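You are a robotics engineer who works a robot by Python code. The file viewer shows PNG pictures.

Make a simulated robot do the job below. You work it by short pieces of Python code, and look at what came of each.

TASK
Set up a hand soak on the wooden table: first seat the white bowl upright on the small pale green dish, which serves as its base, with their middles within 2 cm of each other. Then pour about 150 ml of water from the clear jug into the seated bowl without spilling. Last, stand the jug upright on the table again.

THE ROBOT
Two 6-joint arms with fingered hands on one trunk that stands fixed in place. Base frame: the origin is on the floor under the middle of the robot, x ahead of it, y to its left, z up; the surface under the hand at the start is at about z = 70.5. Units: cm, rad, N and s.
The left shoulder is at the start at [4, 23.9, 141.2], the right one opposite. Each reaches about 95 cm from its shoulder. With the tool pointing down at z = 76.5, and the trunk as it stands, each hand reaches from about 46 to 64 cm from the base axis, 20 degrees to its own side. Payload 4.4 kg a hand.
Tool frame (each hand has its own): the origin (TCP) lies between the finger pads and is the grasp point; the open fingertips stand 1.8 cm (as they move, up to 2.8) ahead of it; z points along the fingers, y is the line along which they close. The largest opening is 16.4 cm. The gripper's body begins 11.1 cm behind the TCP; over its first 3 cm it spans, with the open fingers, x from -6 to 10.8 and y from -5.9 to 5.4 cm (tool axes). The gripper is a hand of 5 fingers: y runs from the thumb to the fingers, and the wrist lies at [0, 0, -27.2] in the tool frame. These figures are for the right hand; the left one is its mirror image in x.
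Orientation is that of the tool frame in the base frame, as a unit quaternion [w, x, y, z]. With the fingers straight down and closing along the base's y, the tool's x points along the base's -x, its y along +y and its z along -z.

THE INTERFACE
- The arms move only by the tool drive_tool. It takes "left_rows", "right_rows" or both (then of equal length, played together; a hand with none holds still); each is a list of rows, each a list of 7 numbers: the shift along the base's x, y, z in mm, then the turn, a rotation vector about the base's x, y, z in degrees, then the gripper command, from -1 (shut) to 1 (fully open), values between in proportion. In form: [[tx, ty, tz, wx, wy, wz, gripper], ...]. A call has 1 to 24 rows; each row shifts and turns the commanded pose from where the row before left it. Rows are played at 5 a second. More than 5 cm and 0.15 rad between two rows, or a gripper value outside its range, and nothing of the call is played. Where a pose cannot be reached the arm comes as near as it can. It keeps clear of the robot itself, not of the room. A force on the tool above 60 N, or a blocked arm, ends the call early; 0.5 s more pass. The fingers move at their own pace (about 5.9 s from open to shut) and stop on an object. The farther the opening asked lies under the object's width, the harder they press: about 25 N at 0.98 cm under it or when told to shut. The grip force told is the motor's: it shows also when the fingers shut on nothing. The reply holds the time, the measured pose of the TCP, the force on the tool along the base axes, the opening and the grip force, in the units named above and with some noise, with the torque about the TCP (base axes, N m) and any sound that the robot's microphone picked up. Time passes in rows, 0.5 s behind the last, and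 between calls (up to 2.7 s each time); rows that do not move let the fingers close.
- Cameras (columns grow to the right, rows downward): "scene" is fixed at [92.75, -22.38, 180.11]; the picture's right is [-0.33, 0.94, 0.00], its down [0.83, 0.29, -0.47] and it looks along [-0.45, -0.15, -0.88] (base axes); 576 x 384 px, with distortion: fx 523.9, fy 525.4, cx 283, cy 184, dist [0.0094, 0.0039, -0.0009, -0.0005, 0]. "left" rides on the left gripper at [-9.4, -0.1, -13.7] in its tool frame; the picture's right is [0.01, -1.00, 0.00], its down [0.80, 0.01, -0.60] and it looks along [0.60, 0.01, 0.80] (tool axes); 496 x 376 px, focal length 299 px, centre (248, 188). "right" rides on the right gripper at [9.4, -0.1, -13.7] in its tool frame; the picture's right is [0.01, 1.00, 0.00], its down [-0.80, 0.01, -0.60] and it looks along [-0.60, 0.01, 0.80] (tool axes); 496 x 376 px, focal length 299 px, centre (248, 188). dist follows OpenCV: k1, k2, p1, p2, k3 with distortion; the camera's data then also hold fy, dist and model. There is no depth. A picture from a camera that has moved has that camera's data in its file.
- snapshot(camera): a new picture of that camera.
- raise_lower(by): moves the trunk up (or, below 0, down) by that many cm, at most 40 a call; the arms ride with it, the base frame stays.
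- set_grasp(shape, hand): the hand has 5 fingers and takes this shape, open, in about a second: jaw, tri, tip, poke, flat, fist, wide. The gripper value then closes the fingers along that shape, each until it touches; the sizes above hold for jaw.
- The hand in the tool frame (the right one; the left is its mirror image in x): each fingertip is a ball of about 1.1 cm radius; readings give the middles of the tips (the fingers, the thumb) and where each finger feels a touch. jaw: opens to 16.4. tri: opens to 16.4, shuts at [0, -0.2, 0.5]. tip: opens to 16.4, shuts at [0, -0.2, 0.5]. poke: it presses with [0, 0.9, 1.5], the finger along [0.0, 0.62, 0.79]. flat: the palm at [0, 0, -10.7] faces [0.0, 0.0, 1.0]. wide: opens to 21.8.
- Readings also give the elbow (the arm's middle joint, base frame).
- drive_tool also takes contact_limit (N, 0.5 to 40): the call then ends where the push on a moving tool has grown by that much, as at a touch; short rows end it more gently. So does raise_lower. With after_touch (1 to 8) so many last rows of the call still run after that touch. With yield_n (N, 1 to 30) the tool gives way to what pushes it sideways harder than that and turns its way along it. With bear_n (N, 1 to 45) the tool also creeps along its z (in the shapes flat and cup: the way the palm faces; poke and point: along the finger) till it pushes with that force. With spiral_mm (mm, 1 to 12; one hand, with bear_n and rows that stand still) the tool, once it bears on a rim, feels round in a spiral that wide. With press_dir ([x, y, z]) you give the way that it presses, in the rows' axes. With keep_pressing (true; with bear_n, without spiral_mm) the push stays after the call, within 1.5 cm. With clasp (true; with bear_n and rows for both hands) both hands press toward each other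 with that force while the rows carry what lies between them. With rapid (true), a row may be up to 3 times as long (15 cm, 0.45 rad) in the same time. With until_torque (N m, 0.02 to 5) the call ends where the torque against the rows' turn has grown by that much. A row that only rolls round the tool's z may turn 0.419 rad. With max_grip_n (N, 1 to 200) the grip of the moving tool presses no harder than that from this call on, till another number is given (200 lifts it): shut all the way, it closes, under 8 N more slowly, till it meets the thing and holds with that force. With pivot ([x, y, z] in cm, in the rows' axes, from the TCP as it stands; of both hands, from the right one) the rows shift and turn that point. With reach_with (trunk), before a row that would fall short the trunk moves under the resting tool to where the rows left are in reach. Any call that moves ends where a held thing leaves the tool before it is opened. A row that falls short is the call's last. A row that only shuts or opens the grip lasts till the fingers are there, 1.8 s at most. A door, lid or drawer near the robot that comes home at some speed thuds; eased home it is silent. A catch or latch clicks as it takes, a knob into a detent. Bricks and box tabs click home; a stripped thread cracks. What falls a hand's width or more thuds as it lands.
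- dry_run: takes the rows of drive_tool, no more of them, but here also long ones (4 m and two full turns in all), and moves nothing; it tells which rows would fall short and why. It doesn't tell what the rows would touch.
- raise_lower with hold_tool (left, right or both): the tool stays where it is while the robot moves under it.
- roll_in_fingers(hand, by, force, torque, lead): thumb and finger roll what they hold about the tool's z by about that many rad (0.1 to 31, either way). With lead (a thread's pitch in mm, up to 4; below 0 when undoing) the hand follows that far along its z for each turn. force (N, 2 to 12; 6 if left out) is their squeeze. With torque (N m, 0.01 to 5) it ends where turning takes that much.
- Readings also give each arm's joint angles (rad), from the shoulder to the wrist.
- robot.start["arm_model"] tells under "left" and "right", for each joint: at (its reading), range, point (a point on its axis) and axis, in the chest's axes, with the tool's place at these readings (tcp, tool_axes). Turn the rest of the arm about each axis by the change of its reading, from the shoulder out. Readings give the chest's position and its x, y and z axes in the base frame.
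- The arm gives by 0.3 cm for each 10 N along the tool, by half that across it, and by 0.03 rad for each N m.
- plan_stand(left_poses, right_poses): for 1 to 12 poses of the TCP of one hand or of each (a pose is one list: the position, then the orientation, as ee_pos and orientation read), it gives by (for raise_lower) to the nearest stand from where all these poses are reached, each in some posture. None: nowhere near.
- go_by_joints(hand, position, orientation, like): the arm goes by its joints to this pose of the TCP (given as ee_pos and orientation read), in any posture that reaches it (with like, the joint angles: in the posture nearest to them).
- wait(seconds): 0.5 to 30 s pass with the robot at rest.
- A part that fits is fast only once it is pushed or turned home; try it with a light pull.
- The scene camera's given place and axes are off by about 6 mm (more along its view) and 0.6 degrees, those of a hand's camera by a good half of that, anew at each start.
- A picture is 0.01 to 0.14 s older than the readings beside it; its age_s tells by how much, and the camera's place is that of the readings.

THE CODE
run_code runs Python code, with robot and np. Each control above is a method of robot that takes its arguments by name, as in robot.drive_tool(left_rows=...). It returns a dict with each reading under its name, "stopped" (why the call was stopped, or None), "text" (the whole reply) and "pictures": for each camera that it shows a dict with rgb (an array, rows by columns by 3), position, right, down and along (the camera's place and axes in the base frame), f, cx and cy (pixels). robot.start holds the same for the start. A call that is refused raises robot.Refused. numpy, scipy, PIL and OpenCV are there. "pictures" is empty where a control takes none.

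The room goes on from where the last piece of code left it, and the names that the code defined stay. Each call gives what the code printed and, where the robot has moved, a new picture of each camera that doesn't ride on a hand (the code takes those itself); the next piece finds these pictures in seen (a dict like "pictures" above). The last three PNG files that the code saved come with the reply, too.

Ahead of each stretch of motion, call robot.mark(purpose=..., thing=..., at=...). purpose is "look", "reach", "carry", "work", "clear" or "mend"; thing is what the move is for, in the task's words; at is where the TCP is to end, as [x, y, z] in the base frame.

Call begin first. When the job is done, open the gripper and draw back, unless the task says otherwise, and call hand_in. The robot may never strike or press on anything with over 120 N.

Request:
begin()

```text
The code runs in /workdir/runs/start0.
t: 0.0
left_ee_pos: [62.17, -0.99, 109.67]
left_orientation: [-0.002, 0.0, 1.0, 0.002]
left_contact_force: [0.0, -1.2, -0.5]
left_wrist_torque: [-0.02, -0.01, -0.01]
left_finger_gap: 16.4
left_grip_force: 0.0
left_shape: jaw
left_fingertips: [[-4.29, 9.24, 0.61], [-1.38, 9.33, 0.62], [1.39, 9.23, 0.56], [4.34, 9.39, 0.56], [0.0, -9.69, 0.28]]
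left_joint angles: [1.1, -0.157, 0.0, 1.023, 0.082, -2.037, 2.014]
left_elbow: [33.57, 12.18, 124.88]
right_ee_pos: [39.43, -51.67, 101.2]
right_orientation: [-0.001, -0.001, 1.0, 0.001]
right_contact_force: [0.3, -0.4, 0.2]
right_wrist_torque: [0.0, 0.01, -0.01]
right_finger_gap: 16.39
right_grip_force: 0.1
right_shape: jaw
right_fingertips: [[4.22, 9.33, 0.7], [1.44, 9.3, 0.72], [-1.41, 9.31, 0.67], [-4.34, 9.29, 0.74], [0.0, -9.61, 0.36]]
right_joint angles: [0.056, 1.131, 0.0, 1.815, -1.99, 1.723, 1.81]
right_elbow: [6.71, -56.25, 124.99]
trunk travel left (down, up): [-65.2, 9.0]
chest position: [0.95, -0.6, 139.86]
chest axes: [[1.0, 0.0002, -0.0077], [-0.0002, 1.0, 0.0038], [0.0077, -0.0038, 1.0]]
at 0 s; pictures: scene
```

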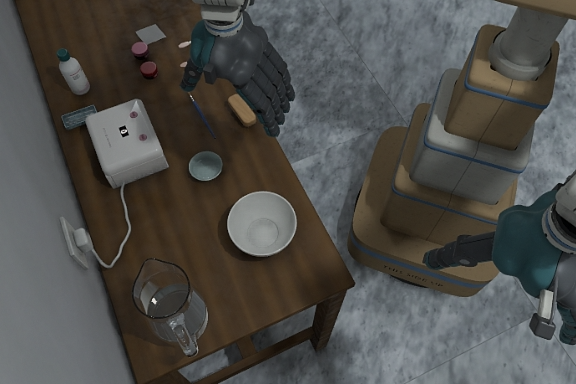

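```python
import numpy as np, cv2
from PIL import Image
print(robot.start.keys())
for k,v in robot.start.items():
    if k not in ('pictures','text'): print(k, v)
P={}
for c in ['scene','left','right']:
    r=robot.snapshot(camera=c)
    p=r['pictures'][c]; P[c]=p
    print(c,{k:v for k,v in p.items() if k!='rgb'})
    im=Image.fromarray(p['rgb']); s=3 if c=='scene' else 2
    im.resize((im.width*s,im.height*s),Image.LANCZOS).save(f'{c}0.png')
```

```text
dict_keys(['stopped', 'text', 't', 'left_ee_pos', 'left_orientation', 'left_contact_force', 'left_wrist_torque', 'left_finger_gap', 'left_grip_force', 'left_shape', 'left_fingertips', 'left_joint angles', 'left_elbow', 'right_ee_pos', 'right_orientation', 'right_contact_force', 'right_wrist_torque', 'right_finger_gap', 'right_grip_force', 'right_shape', 'right_fingertips', 'right_joint angles', 'right_elbow', 'trunk travel left (down, up)', 'chest position', 'chest axes', 'pictures', 'arm_model'])
stopped None
t 0.0
left_ee_pos [62.17, -0.99, 109.67]
left_orientation [-0.002, 0.0, 1.0, 0.002]
left_contact_force [0.0, -1.2, -0.5]
left_wrist_torque [-0.02, -0.01, -0.01]
left_finger_gap 16.4
left_grip_force 0.0
left_shape jaw
left_fingertips [[-4.29, 9.24, 0.61], [-1.38, 9.33, 0.62], [1.39, 9.23, 0.56], [4.34, 9.39, 0.56], [0.0, -9.69, 0.28]]
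left_joint angles [1.1, -0.157, 0.0, 1.023, 0.082, -2.037, 2.014]
left_elbow [33.57, 12.18, 124.88]
right_ee_pos [39.43, -51.67, 101.2]
right_orientation [-0.001, -0.001, 1.0, 0.001]
right_contact_force [0.3, -0.4, 0.2]
right_wrist_torque [0.0, 0.01, -0.01]
right_finger_gap 16.39
right_grip_force 0.1
right_shape jaw
right_fingertips [[4.22, 9.33, 0.7], [1.44, 9.3, 0.72], [-1.41, 9.31, 0.67], [-4.34, 9.29, 0.74], [0.0, -9.61, 0.36]]
right_joint angles [0.056, 1.131, 0.0, 1.815, -1.99, 1.723, 1.81]
right_elbow [6.71, -56.25, 124.99]
trunk travel left (down, up) [-65.2, 9.0]
chest position [0.95, -0.6, 139.86]
chest axes [[1.0, 0.0002, -0.0077], [-0.0002, 1.0, 0.0038], [0.0077, -0.0038, 1.0]]
arm_model {'left': {'at': [1.09886, -0.15743, 0.0, 1.02329, 0.08203, -2.03715, 2.01411], 'range': [[-1.15192, 2.96706], [-0.40143, 2.56563], [0.0, 0.0], [0.03491, 2.51327], [-2.86234, 2.86234], [-2.00713, 2.00713], [-3.00197, 3.00197]], 'point': [[1.16, 17.58, 0.05], [3.05, 24.44, 1.14], [11.56, 21.22, -4.31], [32.8, 12.91, -14.41], [42.56, 8.56, -12.31], [60.35, 0.12, -2.05], [60.42, 0.09, -7.55]], 'axis': [[0.0017, -0.9565, -0.2918], [0.4494, -0.26, 0.8547], [0.0, 0.0, 0.0], [-0.393, -0.9167, -0.0721], [-0.8014, 0.3799, -0.462], [-0.4286, -0.9035, 0.0005], [-0.0123, 0.0064, 0.9999]], 'slides': [False, False, False, False, False, False, False], 'tcp': [60.68, -0.05, -29.25], 'tool_axes': [[-0.9999, -0.0004, -0.0123], [-0.0003, 1.0, -0.0064], [0.0123, -0.0064, -0.9999]]}, 'right': {'at': [0.05637, 1.13097, 0.0, 1.81549, -1.98968, 1.72212, 1.80956], 'range': [[-1.15192, 2.96706], [-0.40143, 2.56563], [0.0, 0.0], [0.03491, 2.51327], [-2.86234, 2.86234], [-2.00713, 2.00713], [-3.00197, 3.00197]], 'point': [[1.16, -16.5, 0.18], [1.28, -23.7, 0.21], [1.71, -33.31, -4.26], [5.79, -55.69, -14.49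], [16.67, -55.92, -14.04], [37.94, -50.69, -10.49], [38.0, -50.72, -15.99]], 'axis': [[-0.0018, -0.9542, 0.2992], [-0.9981, -0.0169, -0.0598], [0.0, 0.0, 0.0], [-0.0471, -0.4226, 0.9051], [0.9585, 0.2358, 0.16], [-0.2376, 0.9713, -0.0082], [0.0111, -0.0057, -0.9999]], 'slides': [False, False, False, False, False, False, False], 'tcp': [38.25, -50.85, -37.68], 'tool_axes': [[-0.9999, -0.0012, -0.0111], [-0.0011, 1.0, -0.0058], [0.0111, -0.0057, -0.9999]]}}
scene {'position': array([ 92.75, -22.38, 180.11]), 'right': array([-0.3275,  0.9449,  0.    ]), 'down': array([ 0.8334,  0.2888, -0.4712]), 'along': array([-0.4453, -0.1543, -0.882 ]), 'f': 523.9, 'cx': 283.0, 'cy': 184.0, 'fy': 525.4, 'dist': array([ 0.0094,  0.0039, -0.0009, -0.0005,  0.    ]), 'model': 'radial', 'age_s': 0.035}
left {'position': array([ 71.58,  -1.01, 123.43]), 'right': array([-0.0131, -0.9999, -0.0022]), 'down': array([-0.8001,  0.0092,  0.5998]), 'along': array([-0.5997,  0.0096, -0.8002]), 'f': 299.4, 'cx': 248.0, 'cy': 188.0, 'age_s': 0.024}
right {'position': array([ 30.15, -51.94, 115.11]), 'right': array([-0.0144,  0.9999,  0.002 ]), 'down': array([0.8022, 0.0103, 0.597 ]), 'along': array([ 0.597 ,  0.0102, -0.8022]), 'f': 299.4, 'cx': 248.0, 'cy': 188.0, 'age_s': 0.015}
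at 0 s; pictures: scene0.png, left0.png, right0.png
```

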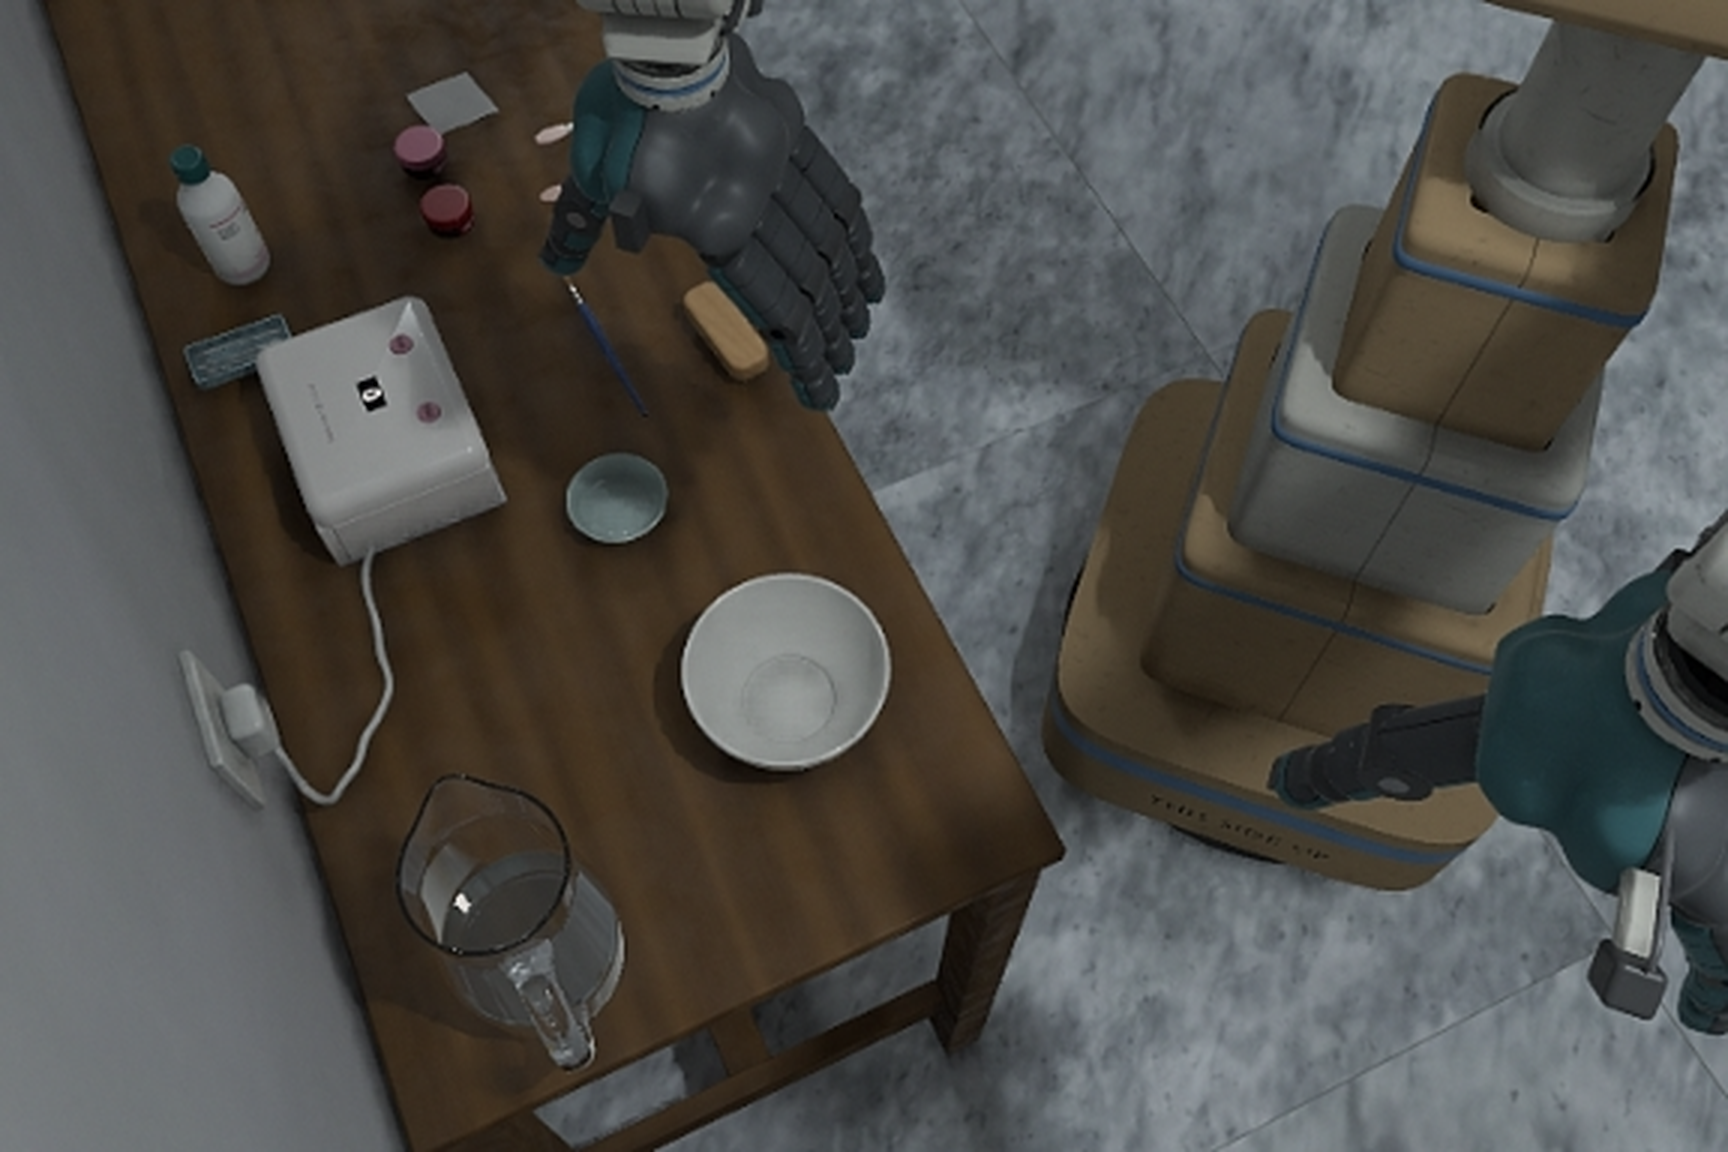

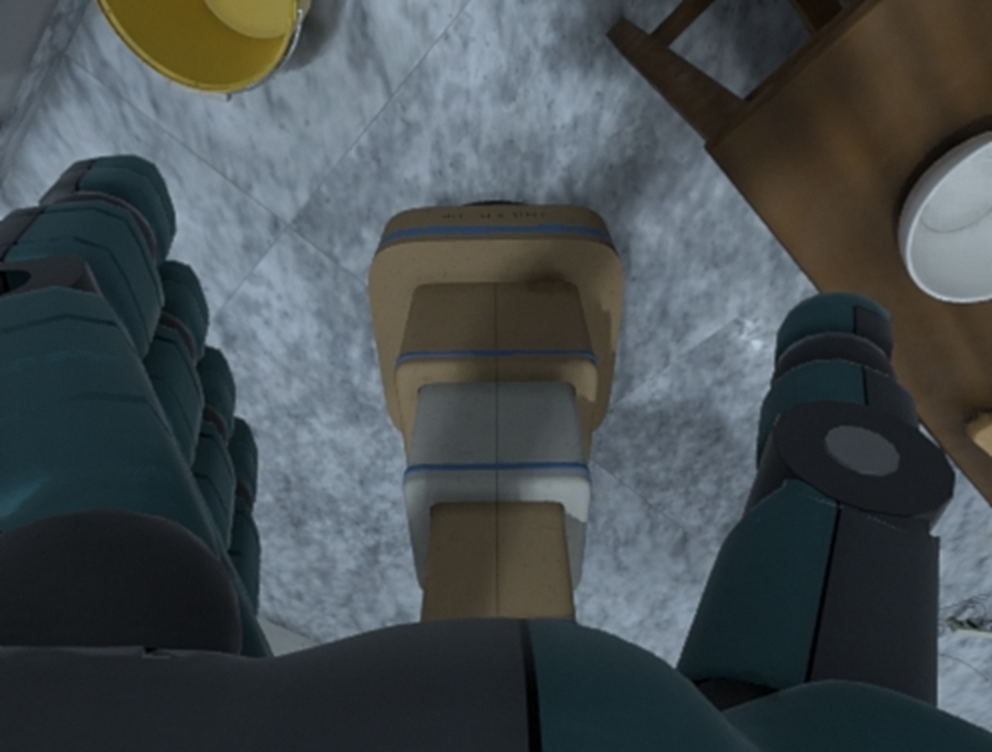

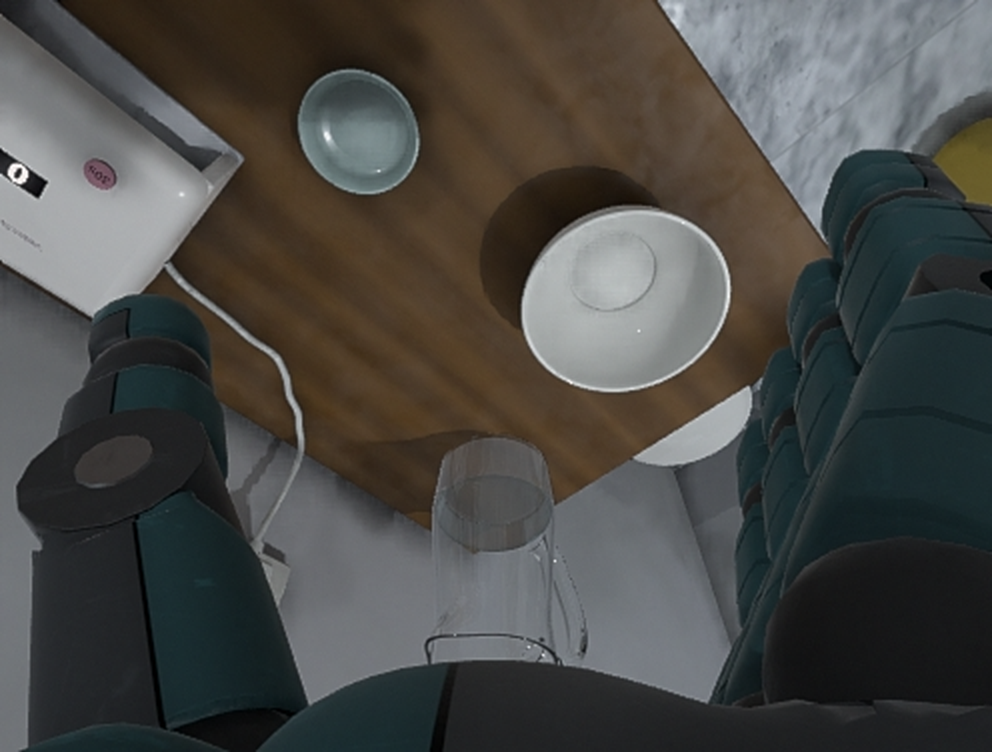

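```python
def ray(p,u,v):
    fx=p['f']; fy=p.get('fy',fx)
    if 'dist' in p:
        K=np.array([[fx,0,p['cx']],[0,fy,p['cy']],[0,0,1]])
        x,y=cv2.undistortPoints(np.array([[[u,v]]],float),K,np.array(p['dist']))[0,0]
    else: x=(u-p['cx'])/fx; y=(v-p['cy'])/fy
    d=p['right']*x+p['down']*y+p['along']
    return np.array(p['position'],float), d/np.linalg.norm(d)
def onz(p,u,v,z):
    o,d=ray(p,u,v); return o+d*(z-o[2])/d[2]
def proj(p,X):
    X=np.atleast_2d(X)-p['position']
    x=X@p['right'];y=X@p['down'];z=X@p['along']
    x=x/z;y=y/z
    if 'dist' in p:
        k1,k2,p1,p2,k3=p['dist']; r2=x*x+y*y; f=1+k1*r2+k2*r2*r2+k3*r2**3
        x,y=x*f+2*p1*x*y+p2*(r2+2*x*x), y*f+p1*(r2+2*y*y)+2*p2*x*y
    return np.stack([p['cx']+p['f']*x,p['cy']+p.get('fy',p['f'])*y],1)
def tri(obs):
    A=np.zeros((3,3));b=np.zeros(3);R=[]
    for p,u,v in obs:
        o,d=ray(p,u,v);M=np.eye(3)-np.outer(d,d);A+=M;b+=M@o;R.append((o,M))
    X=np.linalg.solve(A,b);return X,[np.linalg.norm(M@(X-o)) for o,M in R]
def crop(p,box,s,name,gain=1.0,grid=10,pts=None,gamma=1.0):
    x0,y0,x1,y1=box
    a=p['rgb'][y0:y1,x0:x1].astype(float)/255
    a=(np.clip(a*gain,0,1)**gamma*255).astype(np.uint8)
    a=cv2.resize(a,None,fx=s,fy=s,interpolation=cv2.INTER_CUBIC)
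    a=np.ascontiguousarray(a)
    if grid:
        for x in range((x0//grid+1)*grid,x1,grid):
            X=int((x-x0+0.5)*s); cv2.line(a,(X,0),(X,8),(255,255,0),1); cv2.putText(a,str(x),(X-12,20),0,0.4,(255,255,0),1)
        for y in range((y0//grid+1)*grid,y1,grid):
            Y=int((y-y0+0.5)*s); cv2.line(a,(0,Y),(8,Y),(255,255,0),1); cv2.putText(a,str(y),(10,Y+4),0,0.4,(255,255,0),1)
    if pts is not None:
        for col,Q in pts:
            for u,v in Q:
                if abs(u)<5000 and abs(v)<5000: cv2.circle(a,(int((u-x0+0.5)*s),int((v-y0+0.5)*s)),1,col,-1)
    Image.fromarray(a).save(name)
crop(P['scene'],(115,245,225,370),8,'a.png',1.6)
crop(P['right'],(195,205,315,345),8,'b.png',1.6)
crop(P['scene'],(175,135,315,270),8,'c.png',1.2)
S=P['scene'];Rr=P['right'];L=P['left']
print(tri([(S,1063/3-.33,853/3-.33),(L,707/2,148/2)]))
for uv in [(354,284),(137,383),(276,137),(17,0)]: print(onz(S,*uv,70.5))
```

```text
(array([ 55.63003911, -19.07573904,  69.98425652]), [np.float64(0.3785255607655172), np.float64(0.3785255607655198)])
[ 55.40862801 -19.13650858  70.5       ]
[ 88.7180053  -54.20039077  70.5       ]
[ 25.47837262 -47.53494705  70.5       ]
[   5.7315391 -134.1133543   70.5      ]
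at 0 s; pictures: a.png, b.png, c.png
```

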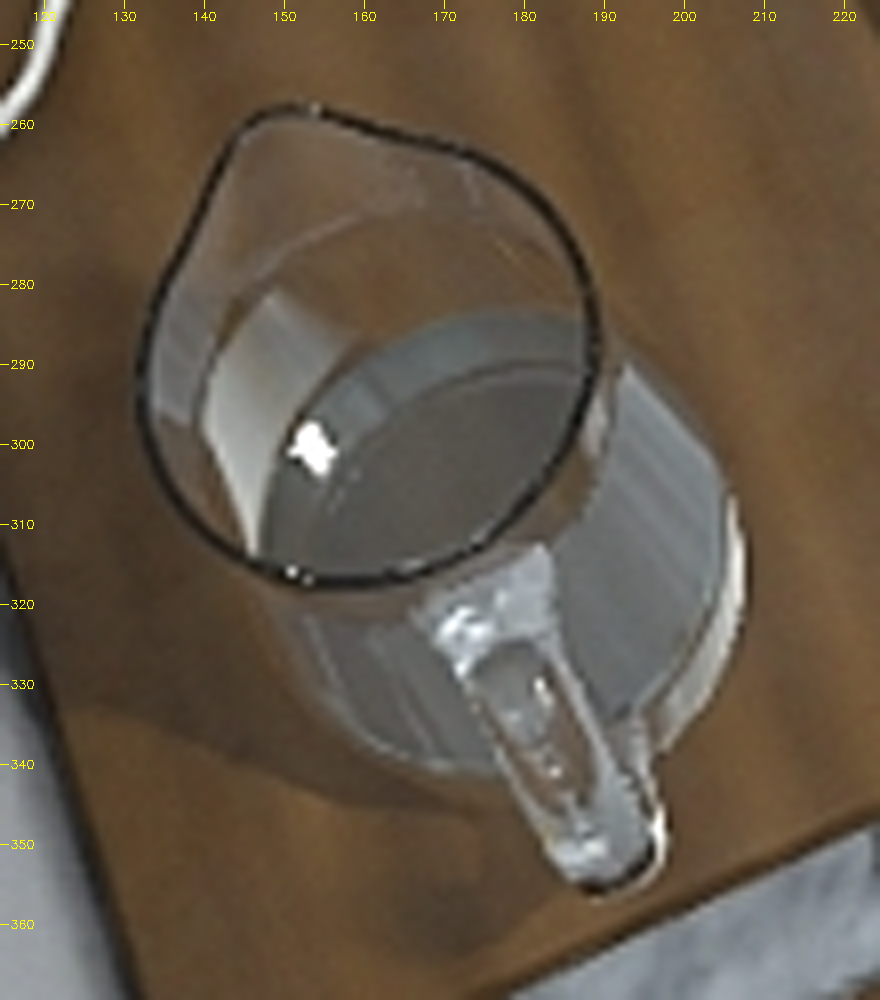

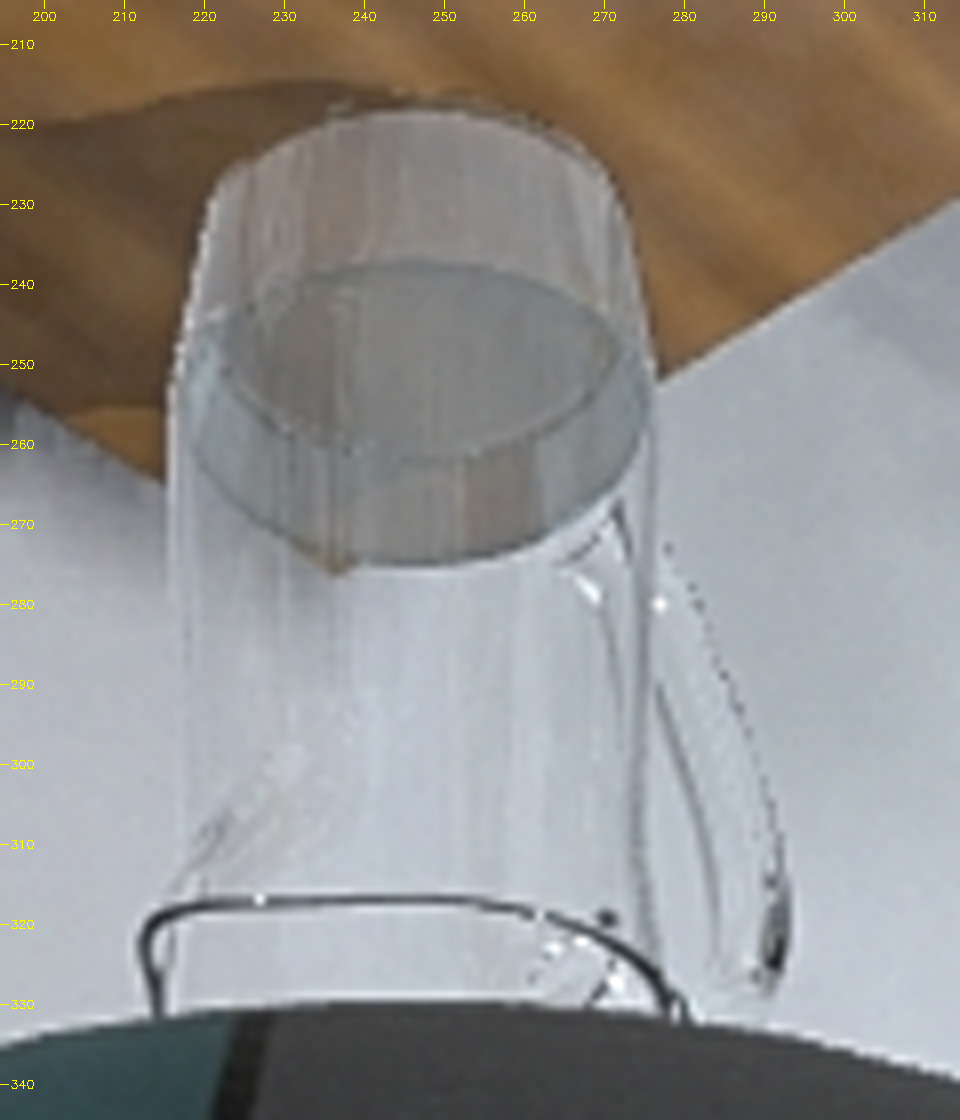

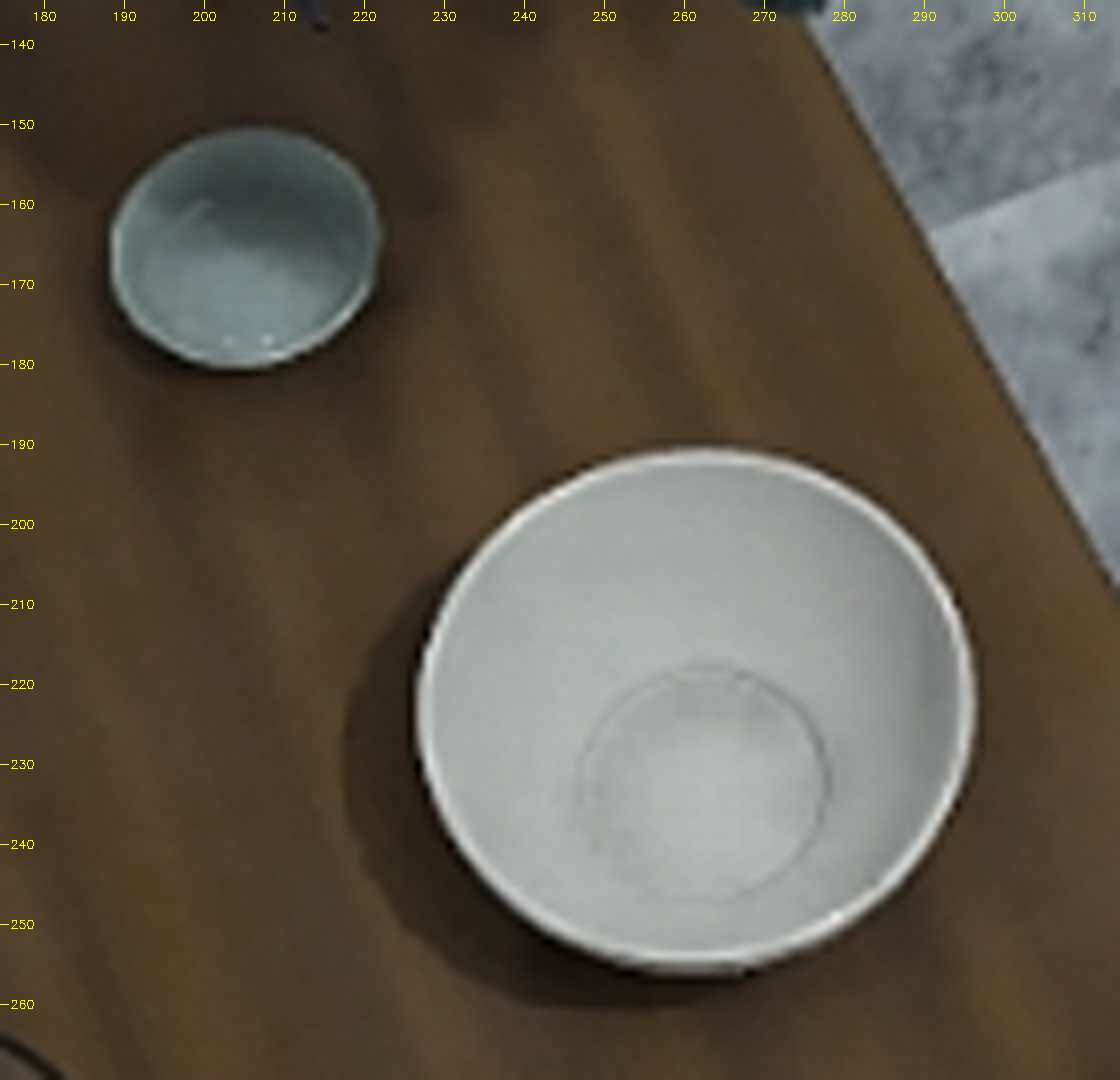

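```python
from scipy.optimize import least_squares
from scipy.ndimage import map_coordinates
def cp(box,s,pts): return [(box[0]+x/s-0.5,box[1]+y/s-0.5) for x,y in pts]
def circ(c,n=90):
    t=np.linspace(0,2*np.pi,n,endpoint=False)
    return np.stack([c[0]+c[3]*np.cos(t),c[1]+c[3]*np.sin(t),np.full(n,c[2])],1)
def fitc(obs,c0,fixz=None):
    def res(c):
        c=list(c)
        if fixz is not None: c[2]=fixz
        out=[]
        for p,pts in obs:
            Q=proj(p,circ(c,720))
            for q in pts:
                d=np.linalg.norm(Q-q,axis=1);i=d.argmin()
                t=Q[(i+1)%720]-Q[i-1];t/=np.linalg.norm(t)
                e=q-Q[i]; out.append(t[0]*e[1]-t[1]*e[0])
        return np.array(out)
    r=least_squares(res,c0,diff_step=1e-4,loss='soft_l1',f_scale=0.5)
    c=r.x.copy()
    if fixz is not None:c[2]=fixz
    return c,np.sqrt(np.mean(r.fun**2))
bc=(175,135,315,270)
bowlS=np.array(cp(bc,8,[(417,705),(700,447),(977,700),(690,972),(500,520),(880,514),(890,890),(500,897)]))
bowlR=np.array([(521,310),(640,205),(731,290),(610,392),(555,237),(706,233),(690,365),(545,367)])/2-0.25
bowlL=np.array([(899,235),(960,303),(915,280),(930,175),(985,133)])/2-.25
dishS=np.array(cp(bc,8,[(110,255),(250,127),(382,235),(235,369),(150,167),(350,163),(338,325),(145,335)]))
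dishR=np.array([(298,122),(350,68),(420,135),(366,194),(314,82),(400,90),(408,177),(318,172)])/2-.25
cb=fitc([(S,bowlS),(Rr,bowlR)],[54,-40,77,7.5]);print('bowl',cb)
print('bowl+L',fitc([(S,bowlS),(Rr,bowlR),(L,bowlL[1:3])],[54,-40,77,7.5]))
cd=fitc([(S,dishS),(Rr,dishR)],[44,-60,73,4]);print('dish',cd)
botS=np.array(cp(bc,8,[(580,790),(705,664),(829,780),(700,901),(795,697)]))
botR=np.array([(572,277),(617,230),(656,265),(608,311),(643,296)])/2-.25
print('bowl bottom',fitc([(S,botS),(Rr,botR)],[54,-40,72,3.5]))
ba=(115,245,225,370);bb=(195,205,315,345)
rimS=np.array(cp(ba,8,[(141,400),(165,490),(250,563),(350,584),(470,548),(560,455),(595,340),(570,240),(510,175)]))
rimR=np.array(cp(bb,8,[(400,900),(500,908),(600,935),(660,980),(683,1015)]))
cj=fitc([(S,rimS),(Rr,rimR)],[80,-52,90,5.5]);print('jug rim',cj)
wS=np.array(cp(ba,8,[(260,530),(290,425),(380,350),(510,313),(640,380),(700,460)]))[:4]
wR=np.array(cp(bb,8,[(186,390),(420,260),(648,400),(420,567),(250,515),(580,505),(280,285),(570,295)]))
print('water',fitc([(S,wS),(Rr,wR)],[80,-52,76,5.5]))
jbR=np.array(cp(bb,8,[(420,108),(300,130),(540,130),(600,175),(222,185)]))
print('jug base', fitc([(Rr,jbR)],[80,-52,70.5,5.5],fixz=70.3))
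crop(Rr,(135,20,380,205),5,'a.png',1.2,pts=[((255,0,0),proj(Rr,circ(cb[0]))),((255,0,0),proj(Rr,circ(cd[0])))])
```

```text
bowl (array([ 51.61995172, -42.27648351,  77.84244599,   7.53763865]), np.float64(1.8656598276746583))
bowl+L (array([ 51.67709134, -42.2526897 ,  77.71334578,   7.54098441]), np.float64(1.9356692971879232))
dish (array([ 40.87417638, -60.51703684,  74.60269567,   3.93137381]), np.float64(2.0048523288955216))
bowl bottom (array([ 51.46087254, -42.09686645,  72.44235062,   3.49386806]), np.float64(1.6736448227356644))
jug rim (array([  6958.1965201 ,   9206.45375193, -11242.2167775 ,  15590.09293096]), np.float64(11.501828232104119))
water (array([ 74.5512361 , -51.47990161,  77.30131036,   5.43128492]), np.float64(0.5681636853877371))
jug base (array([ 76.97849687, -51.4783195 ,  70.3       ,   5.98783437]), np.float64(0.16908349480365464))
at 0 s; pictures: a.png
```

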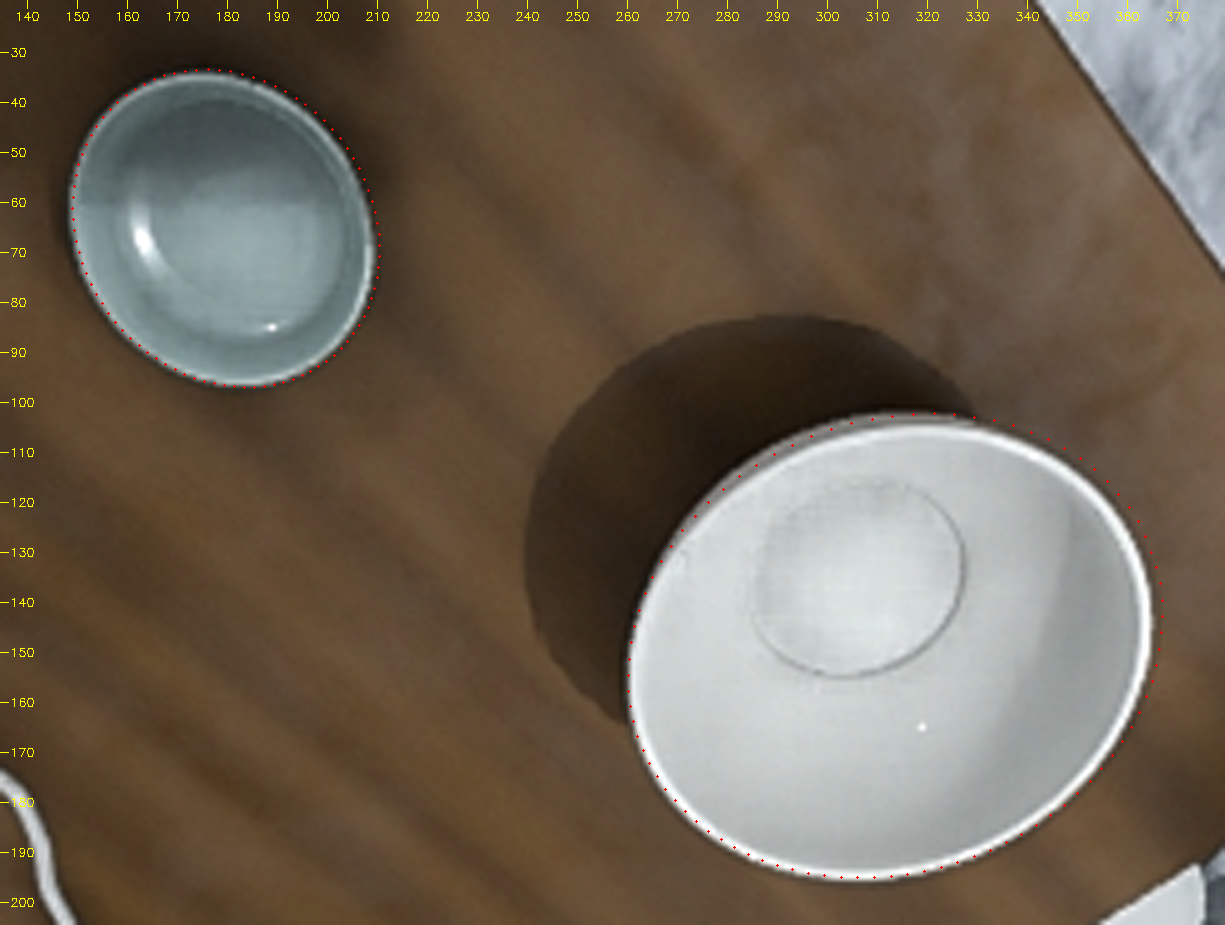

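```python
from scipy.spatial.transform import Rotation as Rot
def gray(p): return p['rgb'].astype(float).mean(2)
def refine(p,Q,N,w=3,mode='edge',sign=0,img=None):
    g=gray(p) if img is None else img; out=[]
    s=np.arange(-w,w+.01,0.1)
    for q,n in zip(Q,N):
        if not(w+1<q[0]<g.shape[1]-w-2 and w+1<q[1]<g.shape[0]-w-2): continue
        t=np.array([-n[1],n[0]])
        pr=sum(map_coordinates(g,[q[1]+s*n[1]+k*t[1],q[0]+s*n[0]+k*t[0]],order=3,prefilter=False) for k in(-1,0,1))/3
        if mode=='edge':
            d=np.gradient(pr); d=np.abs(d) if sign==0 else sign*d
        elif mode=='max': d=pr
        else: d=-pr
        i=d.argmax()
        if 1<i<len(s)-2: out.append(q+s[i]*n)
    return np.array(out)
def ell_pts(pts,n=36):
    (cx,cy),(a,b),ang=cv2.fitEllipse(np.array(pts,np.float32))
    t=np.linspace(0,2*np.pi,n,endpoint=False);an=np.radians(ang);Rm=np.array([[np.cos(an),-np.sin(an)],[np.sin(an),np.cos(an)]])
    Q=np.stack([a/2*np.cos(t),b/2*np.sin(t)],1)@Rm.T+[cx,cy]
    N=np.stack([np.cos(t)/a,np.sin(t)/b],1)@Rm.T;N/=np.linalg.norm(N,axis=1)[:,None]
    return Q,N
def line_pts(p,a,b,n=12,w=4):
    a=np.array(a,float);b=np.array(b,float);Q=np.linspace(a,b,n);t=(b-a)/np.linalg.norm(b-a)
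    im=p['rgb'].astype(float); 
    return refine(p,Q,[np.array([-t[1],t[0]])]*n,w,img=im[...,2])
E={}
E['bowlS']=refine(S,*ell_pts(bowlS),w=3,mode='max');E['bowlR']=refine(Rr,*ell_pts(bowlR),w=3.5,mode='max')
E['dishS']=refine(S,*ell_pts(dishS),w=2,sign=-1,img=S['rgb'][...,2].astype(float));E['dishR']=refine(Rr,*ell_pts(dishR),w=2,sign=-1,img=Rr['rgb'][...,2].astype(float))
E['botS']=botS;E['botR']=botR
E['nearS']=line_pts(S,(279,143),(352,280));E['nearR']=line_pts(Rr,(333,6),(410,120));E['nearL']=line_pts(L,(356,79),(405,141))
E['endS']=np.array([(353,285.5),(300,309),(250,332.5)])
E['endR']=line_pts(Rr,(282,249),(372,194))
crop(S,(50,85,190,200),7,'a.png',1.3)
crop(L,(330,0,496,260),4,'b.png',1.3,pts=[((255,0,0),E['nearL'])])
crop(Rr,(0,0,160,300),4,'c.png',1.3)
for k in ['nearS','nearR','nearL','endR']:
    p={'S':S,'R':Rr,'L':L}[k[-1]]
    X=np.array([onz(p,*q,70.5) for q in E[k]]);c=np.polyfit(X[:,0],X[:,1],1);print(k,np.degrees(np.arctan(c[0])),np.polyval(c,45),X[0],X[-1])
for k in ['bowl','dish','bot']:
    for nm,p in (('S',S),('R',Rr)):
        z={'bowl':77.8,'dish':74.3,'bot':72}[k]
        X=np.array([onz(p,*q,z) for q in E[k+nm]]);m=X.mean(0)
        print(k,nm,fitc([(p,E[k+nm])],[m[0],m[1],z,5],fixz=z))
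```

```text
nearS 44.2114872665315 -28.789704281122916 [ 26.97697665 -46.31059221  70.5       ] [ 54.49717832 -19.59914047  70.5       ]
nearR 45.14533942550835 -30.110725353631103 [ 34.22024005 -40.9716832   70.5       ] [ 49.42782143 -25.68988586  70.5       ]
nearL 45.013146159593745 -29.71251029660334 [ 55.309839   -19.40252049  70.5       ] [ 43.19250218 -31.55297335  70.5       ]
endR -44.91836075087621 -8.743149942463063 [ 79.98697742 -43.64707797  70.5       ] [ 64.33737902 -28.04070563  70.5       ]
bowl S (array([ 51.21883379, -41.56834928,  77.8       ,   7.16563283]), np.float64(0.11109858840146343))
bowl R (array([ 51.81917141, -42.35559392,  77.8       ,   7.22052365]), np.float64(0.10902585175632552))
dish S (array([ 40.61399593, -59.65266088,  74.3       ,   3.96573822]), np.float64(0.14124585120863284))
dish R (array([ 40.97133783, -60.70562315,  74.3       ,   3.91028161]), np.float64(0.07773534835487249))
bot S (array([ 51.11853526, -41.62241341,  72.        ,   3.52228774]), np.float64(0.1915072669202396))
bot R (array([ 51.75435872, -42.22721525,  72.        ,   3.41192801]), np.float64(0.6214742038334157))
at 0 s; pictures: a.png, b.png, c.png
```

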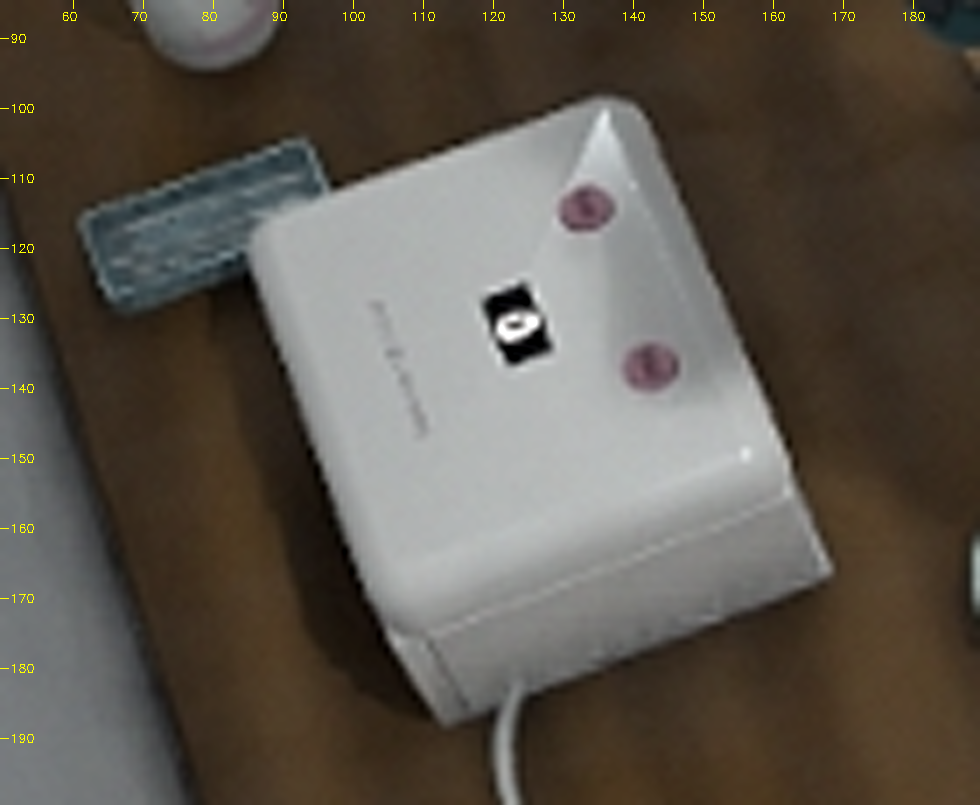

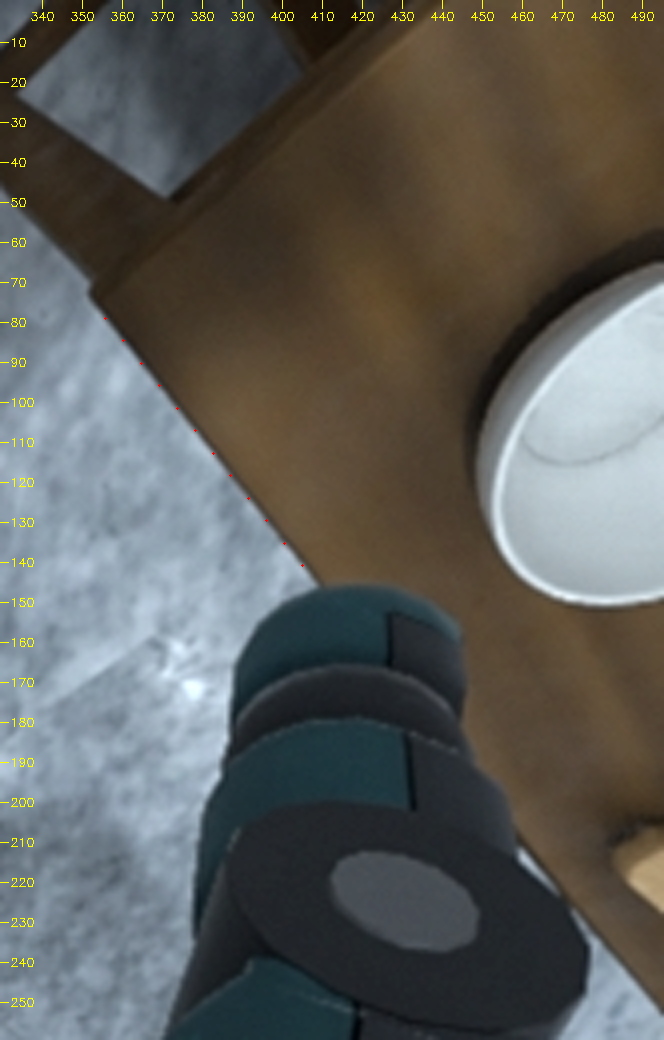

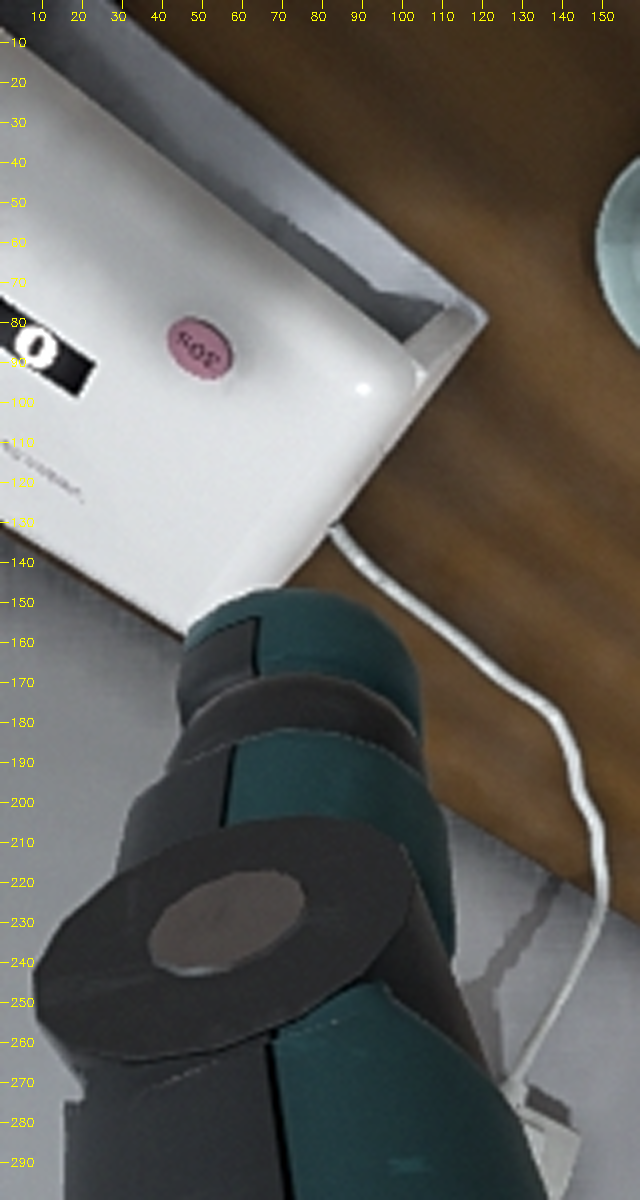

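```python
def adj(p,d):
    # d: 6 numbers in camera axes (shift cm, rot deg)
    M=np.stack([p['right'],p['down'],p['along']],1)
    M2=M@Rot.from_rotvec(np.radians(d[3:6])).as_matrix()
    q=dict(p);q['position']=p['position']+M@d[:3];q['right'],q['down'],q['along']=M2.T;return q
def onzs(p,Q,z): return np.array([onz(p,u,v,z) for u,v in Q])
def cres(p,Q,c):
    X=onzs(p,Q,c[2]); d=X[:,:2]-c[:2]; r=np.linalg.norm(d,axis=1); 
    Y=X.copy();Y[:,:2]=c[:2]+d/r[:,None]*c[3]
    T=Y.copy();T[:,0]+=-d[:,1]/r*.01;T[:,1]+=d[:,0]/r*.01
    a=proj(p,Y);t=proj(p,T)-a;t/=np.linalg.norm(t,axis=1)[:,None];e=Q-a
    return t[:,0]*e[:,1]-t[:,1]*e[:,0]
def lres(p,Q,X0,dv):
    X=onzs(p,Q,X0[2]);Y=X0+np.outer((X-X0)@dv,dv);a=proj(p,Y);t=proj(p,Y+dv*.01)-a;t/=np.linalg.norm(t,axis=1)[:,None];e=Q-a
    return t[:,0]*e[:,1]-t[:,1]*e[:,0]
bl=(330,0,496,260)
q=np.array(cp(bl,4,[(498,500),(515,420),(560,355),(620,308),(655,292),(510,555),(545,590),(600,602),(655,597)]))
E['bowlL']=refine(L,*ell_pts(q,48),w=2,mode='max')
bs=(50,85,190,200);br=(0,0,160,300)
PT=[dict(S=cp(bs,7,[(651,366)])[0],R=cp(br,4,[(200,349)])[0]),
    dict(S=cp(bs,7,[(517,324)])[0],R=cp(br,4,[(36,347)])[0]),
    dict(S=cp(bs,7,[(833,571)])[0],R=cp(br,4,[(489,319)])[0]),
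    dict(S=(354.2,284.0),L=cp(bl,4,[(89,295)])[0])]
C0={'S':S,'R':Rr,'L':L}
X0=[tri([(C0[k],*v) for k,v in d.items()])[0] for d in PT];print(X0)
def res(x):
    C={'S':adj(S,x[0:6]),'R':adj(Rr,x[6:12]),'L':adj(L,x[12:18])}
    o=[x[0:3]/[.4,.4,.7],x[3:6]/.45,x[6:9]/.22,x[9:12]/.25,x[12:15]/.22,x[15:18]/.25]
    bw=x[18:22];ds=x[22:26];bt=np.r_[bw[:2],x[26:28]];ang=x[28];Xs=x[29:].reshape(-1,3)
    for k in 'SRL': o.append(cres(C[k],E['bowl'+k],bw)/1.0)
    for k in 'SR': o.append(cres(C[k],E['dish'+k],ds)/1.2);o.append(cres(C[k],E['bot'+k],bt)/.8)
    dv=np.array([np.cos(ang),np.sin(ang),0]);de=np.array([dv[1],-dv[0],0])
    for k in 'SRL': o.append(lres(C[k],E['near'+k],Xs[3],dv)/.8)
    o.append(lres(C['R'],E['endR'],Xs[3],de)/.8)
    for d,X in zip(PT,Xs):
        for k,v in d.items(): o.append((proj(C[k],X)[0]-v)/.5)
    o.append([(Xs[3][2]-70.5)/.3,(Xs[2][2]-Xs[3][2]-.1)/.2])
    return np.concatenate(o)
x0=np.r_[np.zeros(18),cb[0],cd[0],72,3.5,np.pi/4,np.ravel(X0)]
r=least_squares(res,x0);x=r.x;sd=np.sqrt(np.diag(np.linalg.inv(r.jac.T@r.jac)))
np.set_printoptions(precision=3,suppress=True,linewidth=150)
print(r.cost,len(r.fun));print(x[:18].reshape(3,6));print('bowl',x[18:22],sd[18:22]);print('dish',x[22:26],sd[22:26]);print('bot',x[26:28],np.degrees(x[28]));print(x[29:].reshape(-1,3))
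xBA=x.copy();S1=adj(S,x[:6]);R1=adj(Rr,x[6:12])
def fit2(obs,c0):
    r=least_squares(lambda c:np.concatenate([cres(p,np.array(Q),c) for p,Q in obs]),c0);return r.x,np.sqrt(np.mean(r.fun**2))
print('rim',fit2([(S1,rimS),(R1,rimR)],[75,-52,90,5]))
print('water',fit2([(S1,wS),(R1,wR)],[75,-52,77,5.4]))
print('base',fitc([(R1,jbR)],[76,-52,70.5,5.5],fixz=70.5))
inb=np.array(cp(bb,8,[(222,360),(280,420),(350,452),(440,461),(530,440),(600,385)]))
print('inner base',[fitc([(R1,inb)],[76,-52,70.5,5.5],fixz=z) for z in (70.5,71.5,72.5)])
print('spout',tri([(S1,*cp(ba,8,[(262,115)])[0]),(R1,*cp(bb,8,[(153,922)])[0])]))
```

```text
[array([ 41.54880495, -73.90921601,  80.89610324]), array([ 41.55390883, -78.58844717,  80.94740115]), array([ 42.95461746, -68.63459846,  73.02328409]), array([ 55.47037241, -19.00063423,  69.29036435])]
15.98588710383462 247
[[-0.152 -0.054 -1.131 -0.358 -0.299 -0.859]
 [ 0.219 -0.004  0.05  -0.079  0.025  0.255]
 [ 0.189  0.062  0.039 -0.121  0.199  0.049]]
bowl [ 52.115 -41.972  77.498   7.258] [0.209 0.213 0.211 0.04 ]
dish [ 41.348 -60.658  73.013   4.028] [0.22  0.247 0.265 0.032]
bot [71.67   3.493] 44.900849270793266
[[ 42.201 -75.258  78.839]
 [ 42.217 -80.209  78.752]
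 [ 43.665 -69.661  70.73 ]
 [ 56.    -18.991  70.37 ]]
rim (array([ 75.686, -51.236,  91.685,   4.937]), np.float64(0.2866049298713205))
water (array([ 75.685, -51.423,  76.445,   5.612]), np.float64(0.5879935241068595))
base (array([ 76.863, -51.29 ,  70.5  ,   5.958]), np.float64(0.16467712837886253))
inner base [(array([ 78.939, -51.172,  70.5  ,   5.548]), np.float64(0.1803862592300642)), (array([ 77.845, -51.184,  71.5  ,   5.424]), np.float64(0.180386259905581)), (array([ 76.751, -51.196,  72.5  ,   5.299]), np.float64(0.18038630782655055))]
spout (array([ 71.51 , -56.05 ,  91.642]), [np.float64(0.08827140058000496), np.float64(0.08827140057997816)])
at 0 s; pictures: none, as the robot has not moved
```

```python
J=np.array([75.7,-51.3])
def sil(p,u,v,J=J):
    o,d=ray(p,u,v); t=((J-o[:2])@d[:2])/(d[:2]@d[:2]); X=o+t*d; return round(X[2],1), round(np.linalg.norm(X[:2]-J),2)
print('left',[sil(R1,*q) for q in cp(bb,8,[(215,195),(200,250),(180,340),(168,420),(166,520),(170,620),(178,750),(180,850)])])
print('right',[sil(R1,*q) for q in cp(bb,8,[(618,195),(636,260),(652,350),(657,430),(657,520),(654,620),(650,750),(650,850),(657,940)])])
def onplane(p,u,v,ang):
    o,d=ray(p,u,v);e=np.array([np.cos(ang),np.sin(ang)]);n=np.array([-e[1],e[0]])
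    t=((J-o[:2])@n)/(d[:2]@n);X=o+t*d;return round((X[:2]-J)@e,1),round(X[2],1)
a=np.radians(48)
print('handle outer',[onplane(R1,*q,a) for q in cp(bb,8,[(668,545),(735,700),(780,840),(790,920),(770,995)])])
print('handle inner',[onplane(R1,*q,a) for q in cp(bb,8,[(615,505),(590,590),(657,685),(700,820),(720,950),(580,940)])])
for z in (84,86,88): 
    X=onz(S1,*cp(ba,8,[(615,885)])[0],z);d=X[:2]-J;print(z,X,np.linalg.norm(d),np.degrees(np.arctan2(d[1],d[0])))
print('width',np.linalg.norm(onz(S1,*cp(ba,8,[(490,745)])[0],88)-onz(S1,*cp(ba,8,[(592,695)])[0],88)))
print('far edge',[onz(S1,*q,70.5) for q in [(137,383),(115,312),(75,187)]])
print('plug',tri([(S1,90,249),(R1,128,272)]))
print('brush',onz(S1,241,109,73),'pen',onz(S1,215,138,71),'bottle',onz(S1,80,87,70.5))
AM=robot.start['arm_model']['right']
def fk(q,chest=(np.array(robot.start['chest position']),np.array(robot.start['chest axes']).T),AM=AM,allp=False):
    Rm=np.eye(3);t=np.zeros(3);pts=[]
    for i in range(7):
        p=np.array(AM['point'][i]);pts.append(Rm@p+t)
        if i==2: continue
        ax=np.array(AM['axis'][i]);Ri=Rot.from_rotvec(ax/np.linalg.norm(ax)*(q[i]-AM['at'][i])).as_matrix()
        t=t+Rm@(p-Ri@p);Rm=Rm@Ri
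    pos=chest[0]+chest[1]@(Rm@np.array(AM['tcp'])+t);Ro=chest[1]@Rm@np.array(AM['tool_axes']).T
    if allp: return pos,Ro,chest[0]+np.array(pts)@chest[1].T
    return pos,Ro
q0=np.array(robot.start['right_joint angles']);print(fk(q0,allp=True))
def quat(Rm): x,y,z,w=Rot.from_matrix(Rm).as_quat();return [w,x,y,z]
def Rq(q): return Rot.from_quat([q[1],q[2],q[3],q[0]]).as_matrix()
def Rz(a): return Rot.from_euler('z',a,degrees=True).as_matrix()
Rdown=np.diag([-1.,1,-1])
def Rside(h,pitch=0):
    z=np.array([np.cos(np.radians(pitch)),0,-np.sin(np.radians(pitch))]);y=np.array([0,-1.,0]);return Rz(h)@np.stack([np.cross(y,z),y,z],1)
for h in (-45,-30,-20,-10):
    print(h,robot.plan_stand(right_poses=[[75.7,-51.3,81]+quat(Rside(h))])['text'])
```

```text
left [(np.float64(69.4), np.float64(5.37)), (np.float64(71.5), np.float64(5.62)), (np.float64(74.6), np.float64(5.89)), (np.float64(77.1), np.float64(5.98)), (np.float64(80.0), np.float64(5.79)), (np.float64(82.6), np.float64(5.48)), (np.float64(85.8), np.float64(5.06)), (np.float64(88.0), np.float64(4.84))]
right [(np.float64(69.4), np.float64(5.38)), (np.float64(71.9), np.float64(5.68)), (np.float64(74.9), np.float64(5.85)), (np.float64(77.4), np.float64(5.77)), (np.float64(80.0), np.float64(5.55)), (np.float64(82.7), np.float64(5.27)), (np.float64(85.8), np.float64(4.93)), (np.float64(88.1), np.float64(4.75)), (np.float64(90.0), np.float64(4.73))]
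handle outer [(np.float64(8.9), np.float64(75.6)), (np.float64(10.9), np.float64(79.3)), (np.float64(11.9), np.float64(82.7)), (np.float64(11.9), np.float64(84.7)), (np.float64(10.8), np.float64(86.9))]
handle inner [(np.float64(7.0), np.float64(75.3)), (np.float64(5.8), np.float64(78.5)), (np.float64(7.9), np.float64(80.2)), (np.float64(9.0), np.float64(83.3)), (np.float64(9.2), np.float64(86.5)), (np.float64(4.7), np.float64(87.9))]
84 [ 83.14  -43.213  84.   ] 10.989237216926872 47.38549850072319
86 [ 83.349 -42.783  86.   ] 11.447030637316532 48.07278952960901
88 [ 83.557 -42.354  88.   ] 11.906344397137735 48.707138501137685
width 2.3754143815224658
far edge [array([ 90.258, -54.009,  70.5  ]), array([ 79.252, -64.909,  70.5  ]), array([ 56.17 , -88.083,  70.5  ])]
plug (array([ 71.462, -70.895,  83.26 ]), [np.float64(0.23021961353126397), np.float64(0.2302196135312646)])
brush [ 23.325 -58.817  73.   ] pen [ 32.4  -62.25  71.  ] bottle [  29.796 -102.051   70.5  ]
(array([ 38.879, -51.332, 101.673]), array([[-1.   , -0.   ,  0.002],
       [-0.   ,  1.   , -0.002],
       [-0.002, -0.003, -1.   ]]), array([[  2.115, -17.1  , 139.968],
       [  2.236, -24.301, 139.97 ],
       [  2.63 , -33.894, 135.46 ],
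       [  6.63 , -56.235, 125.113],
       [ 17.514, -56.47 , 125.472],
       [ 38.815, -51.261, 128.866],
       [ 38.825, -51.273, 123.366]]))
-45 by: -40.0
-30 by: -40.0
-20 by: -40.0
-10 by: -40.0
at 0 s; pictures: scene
```

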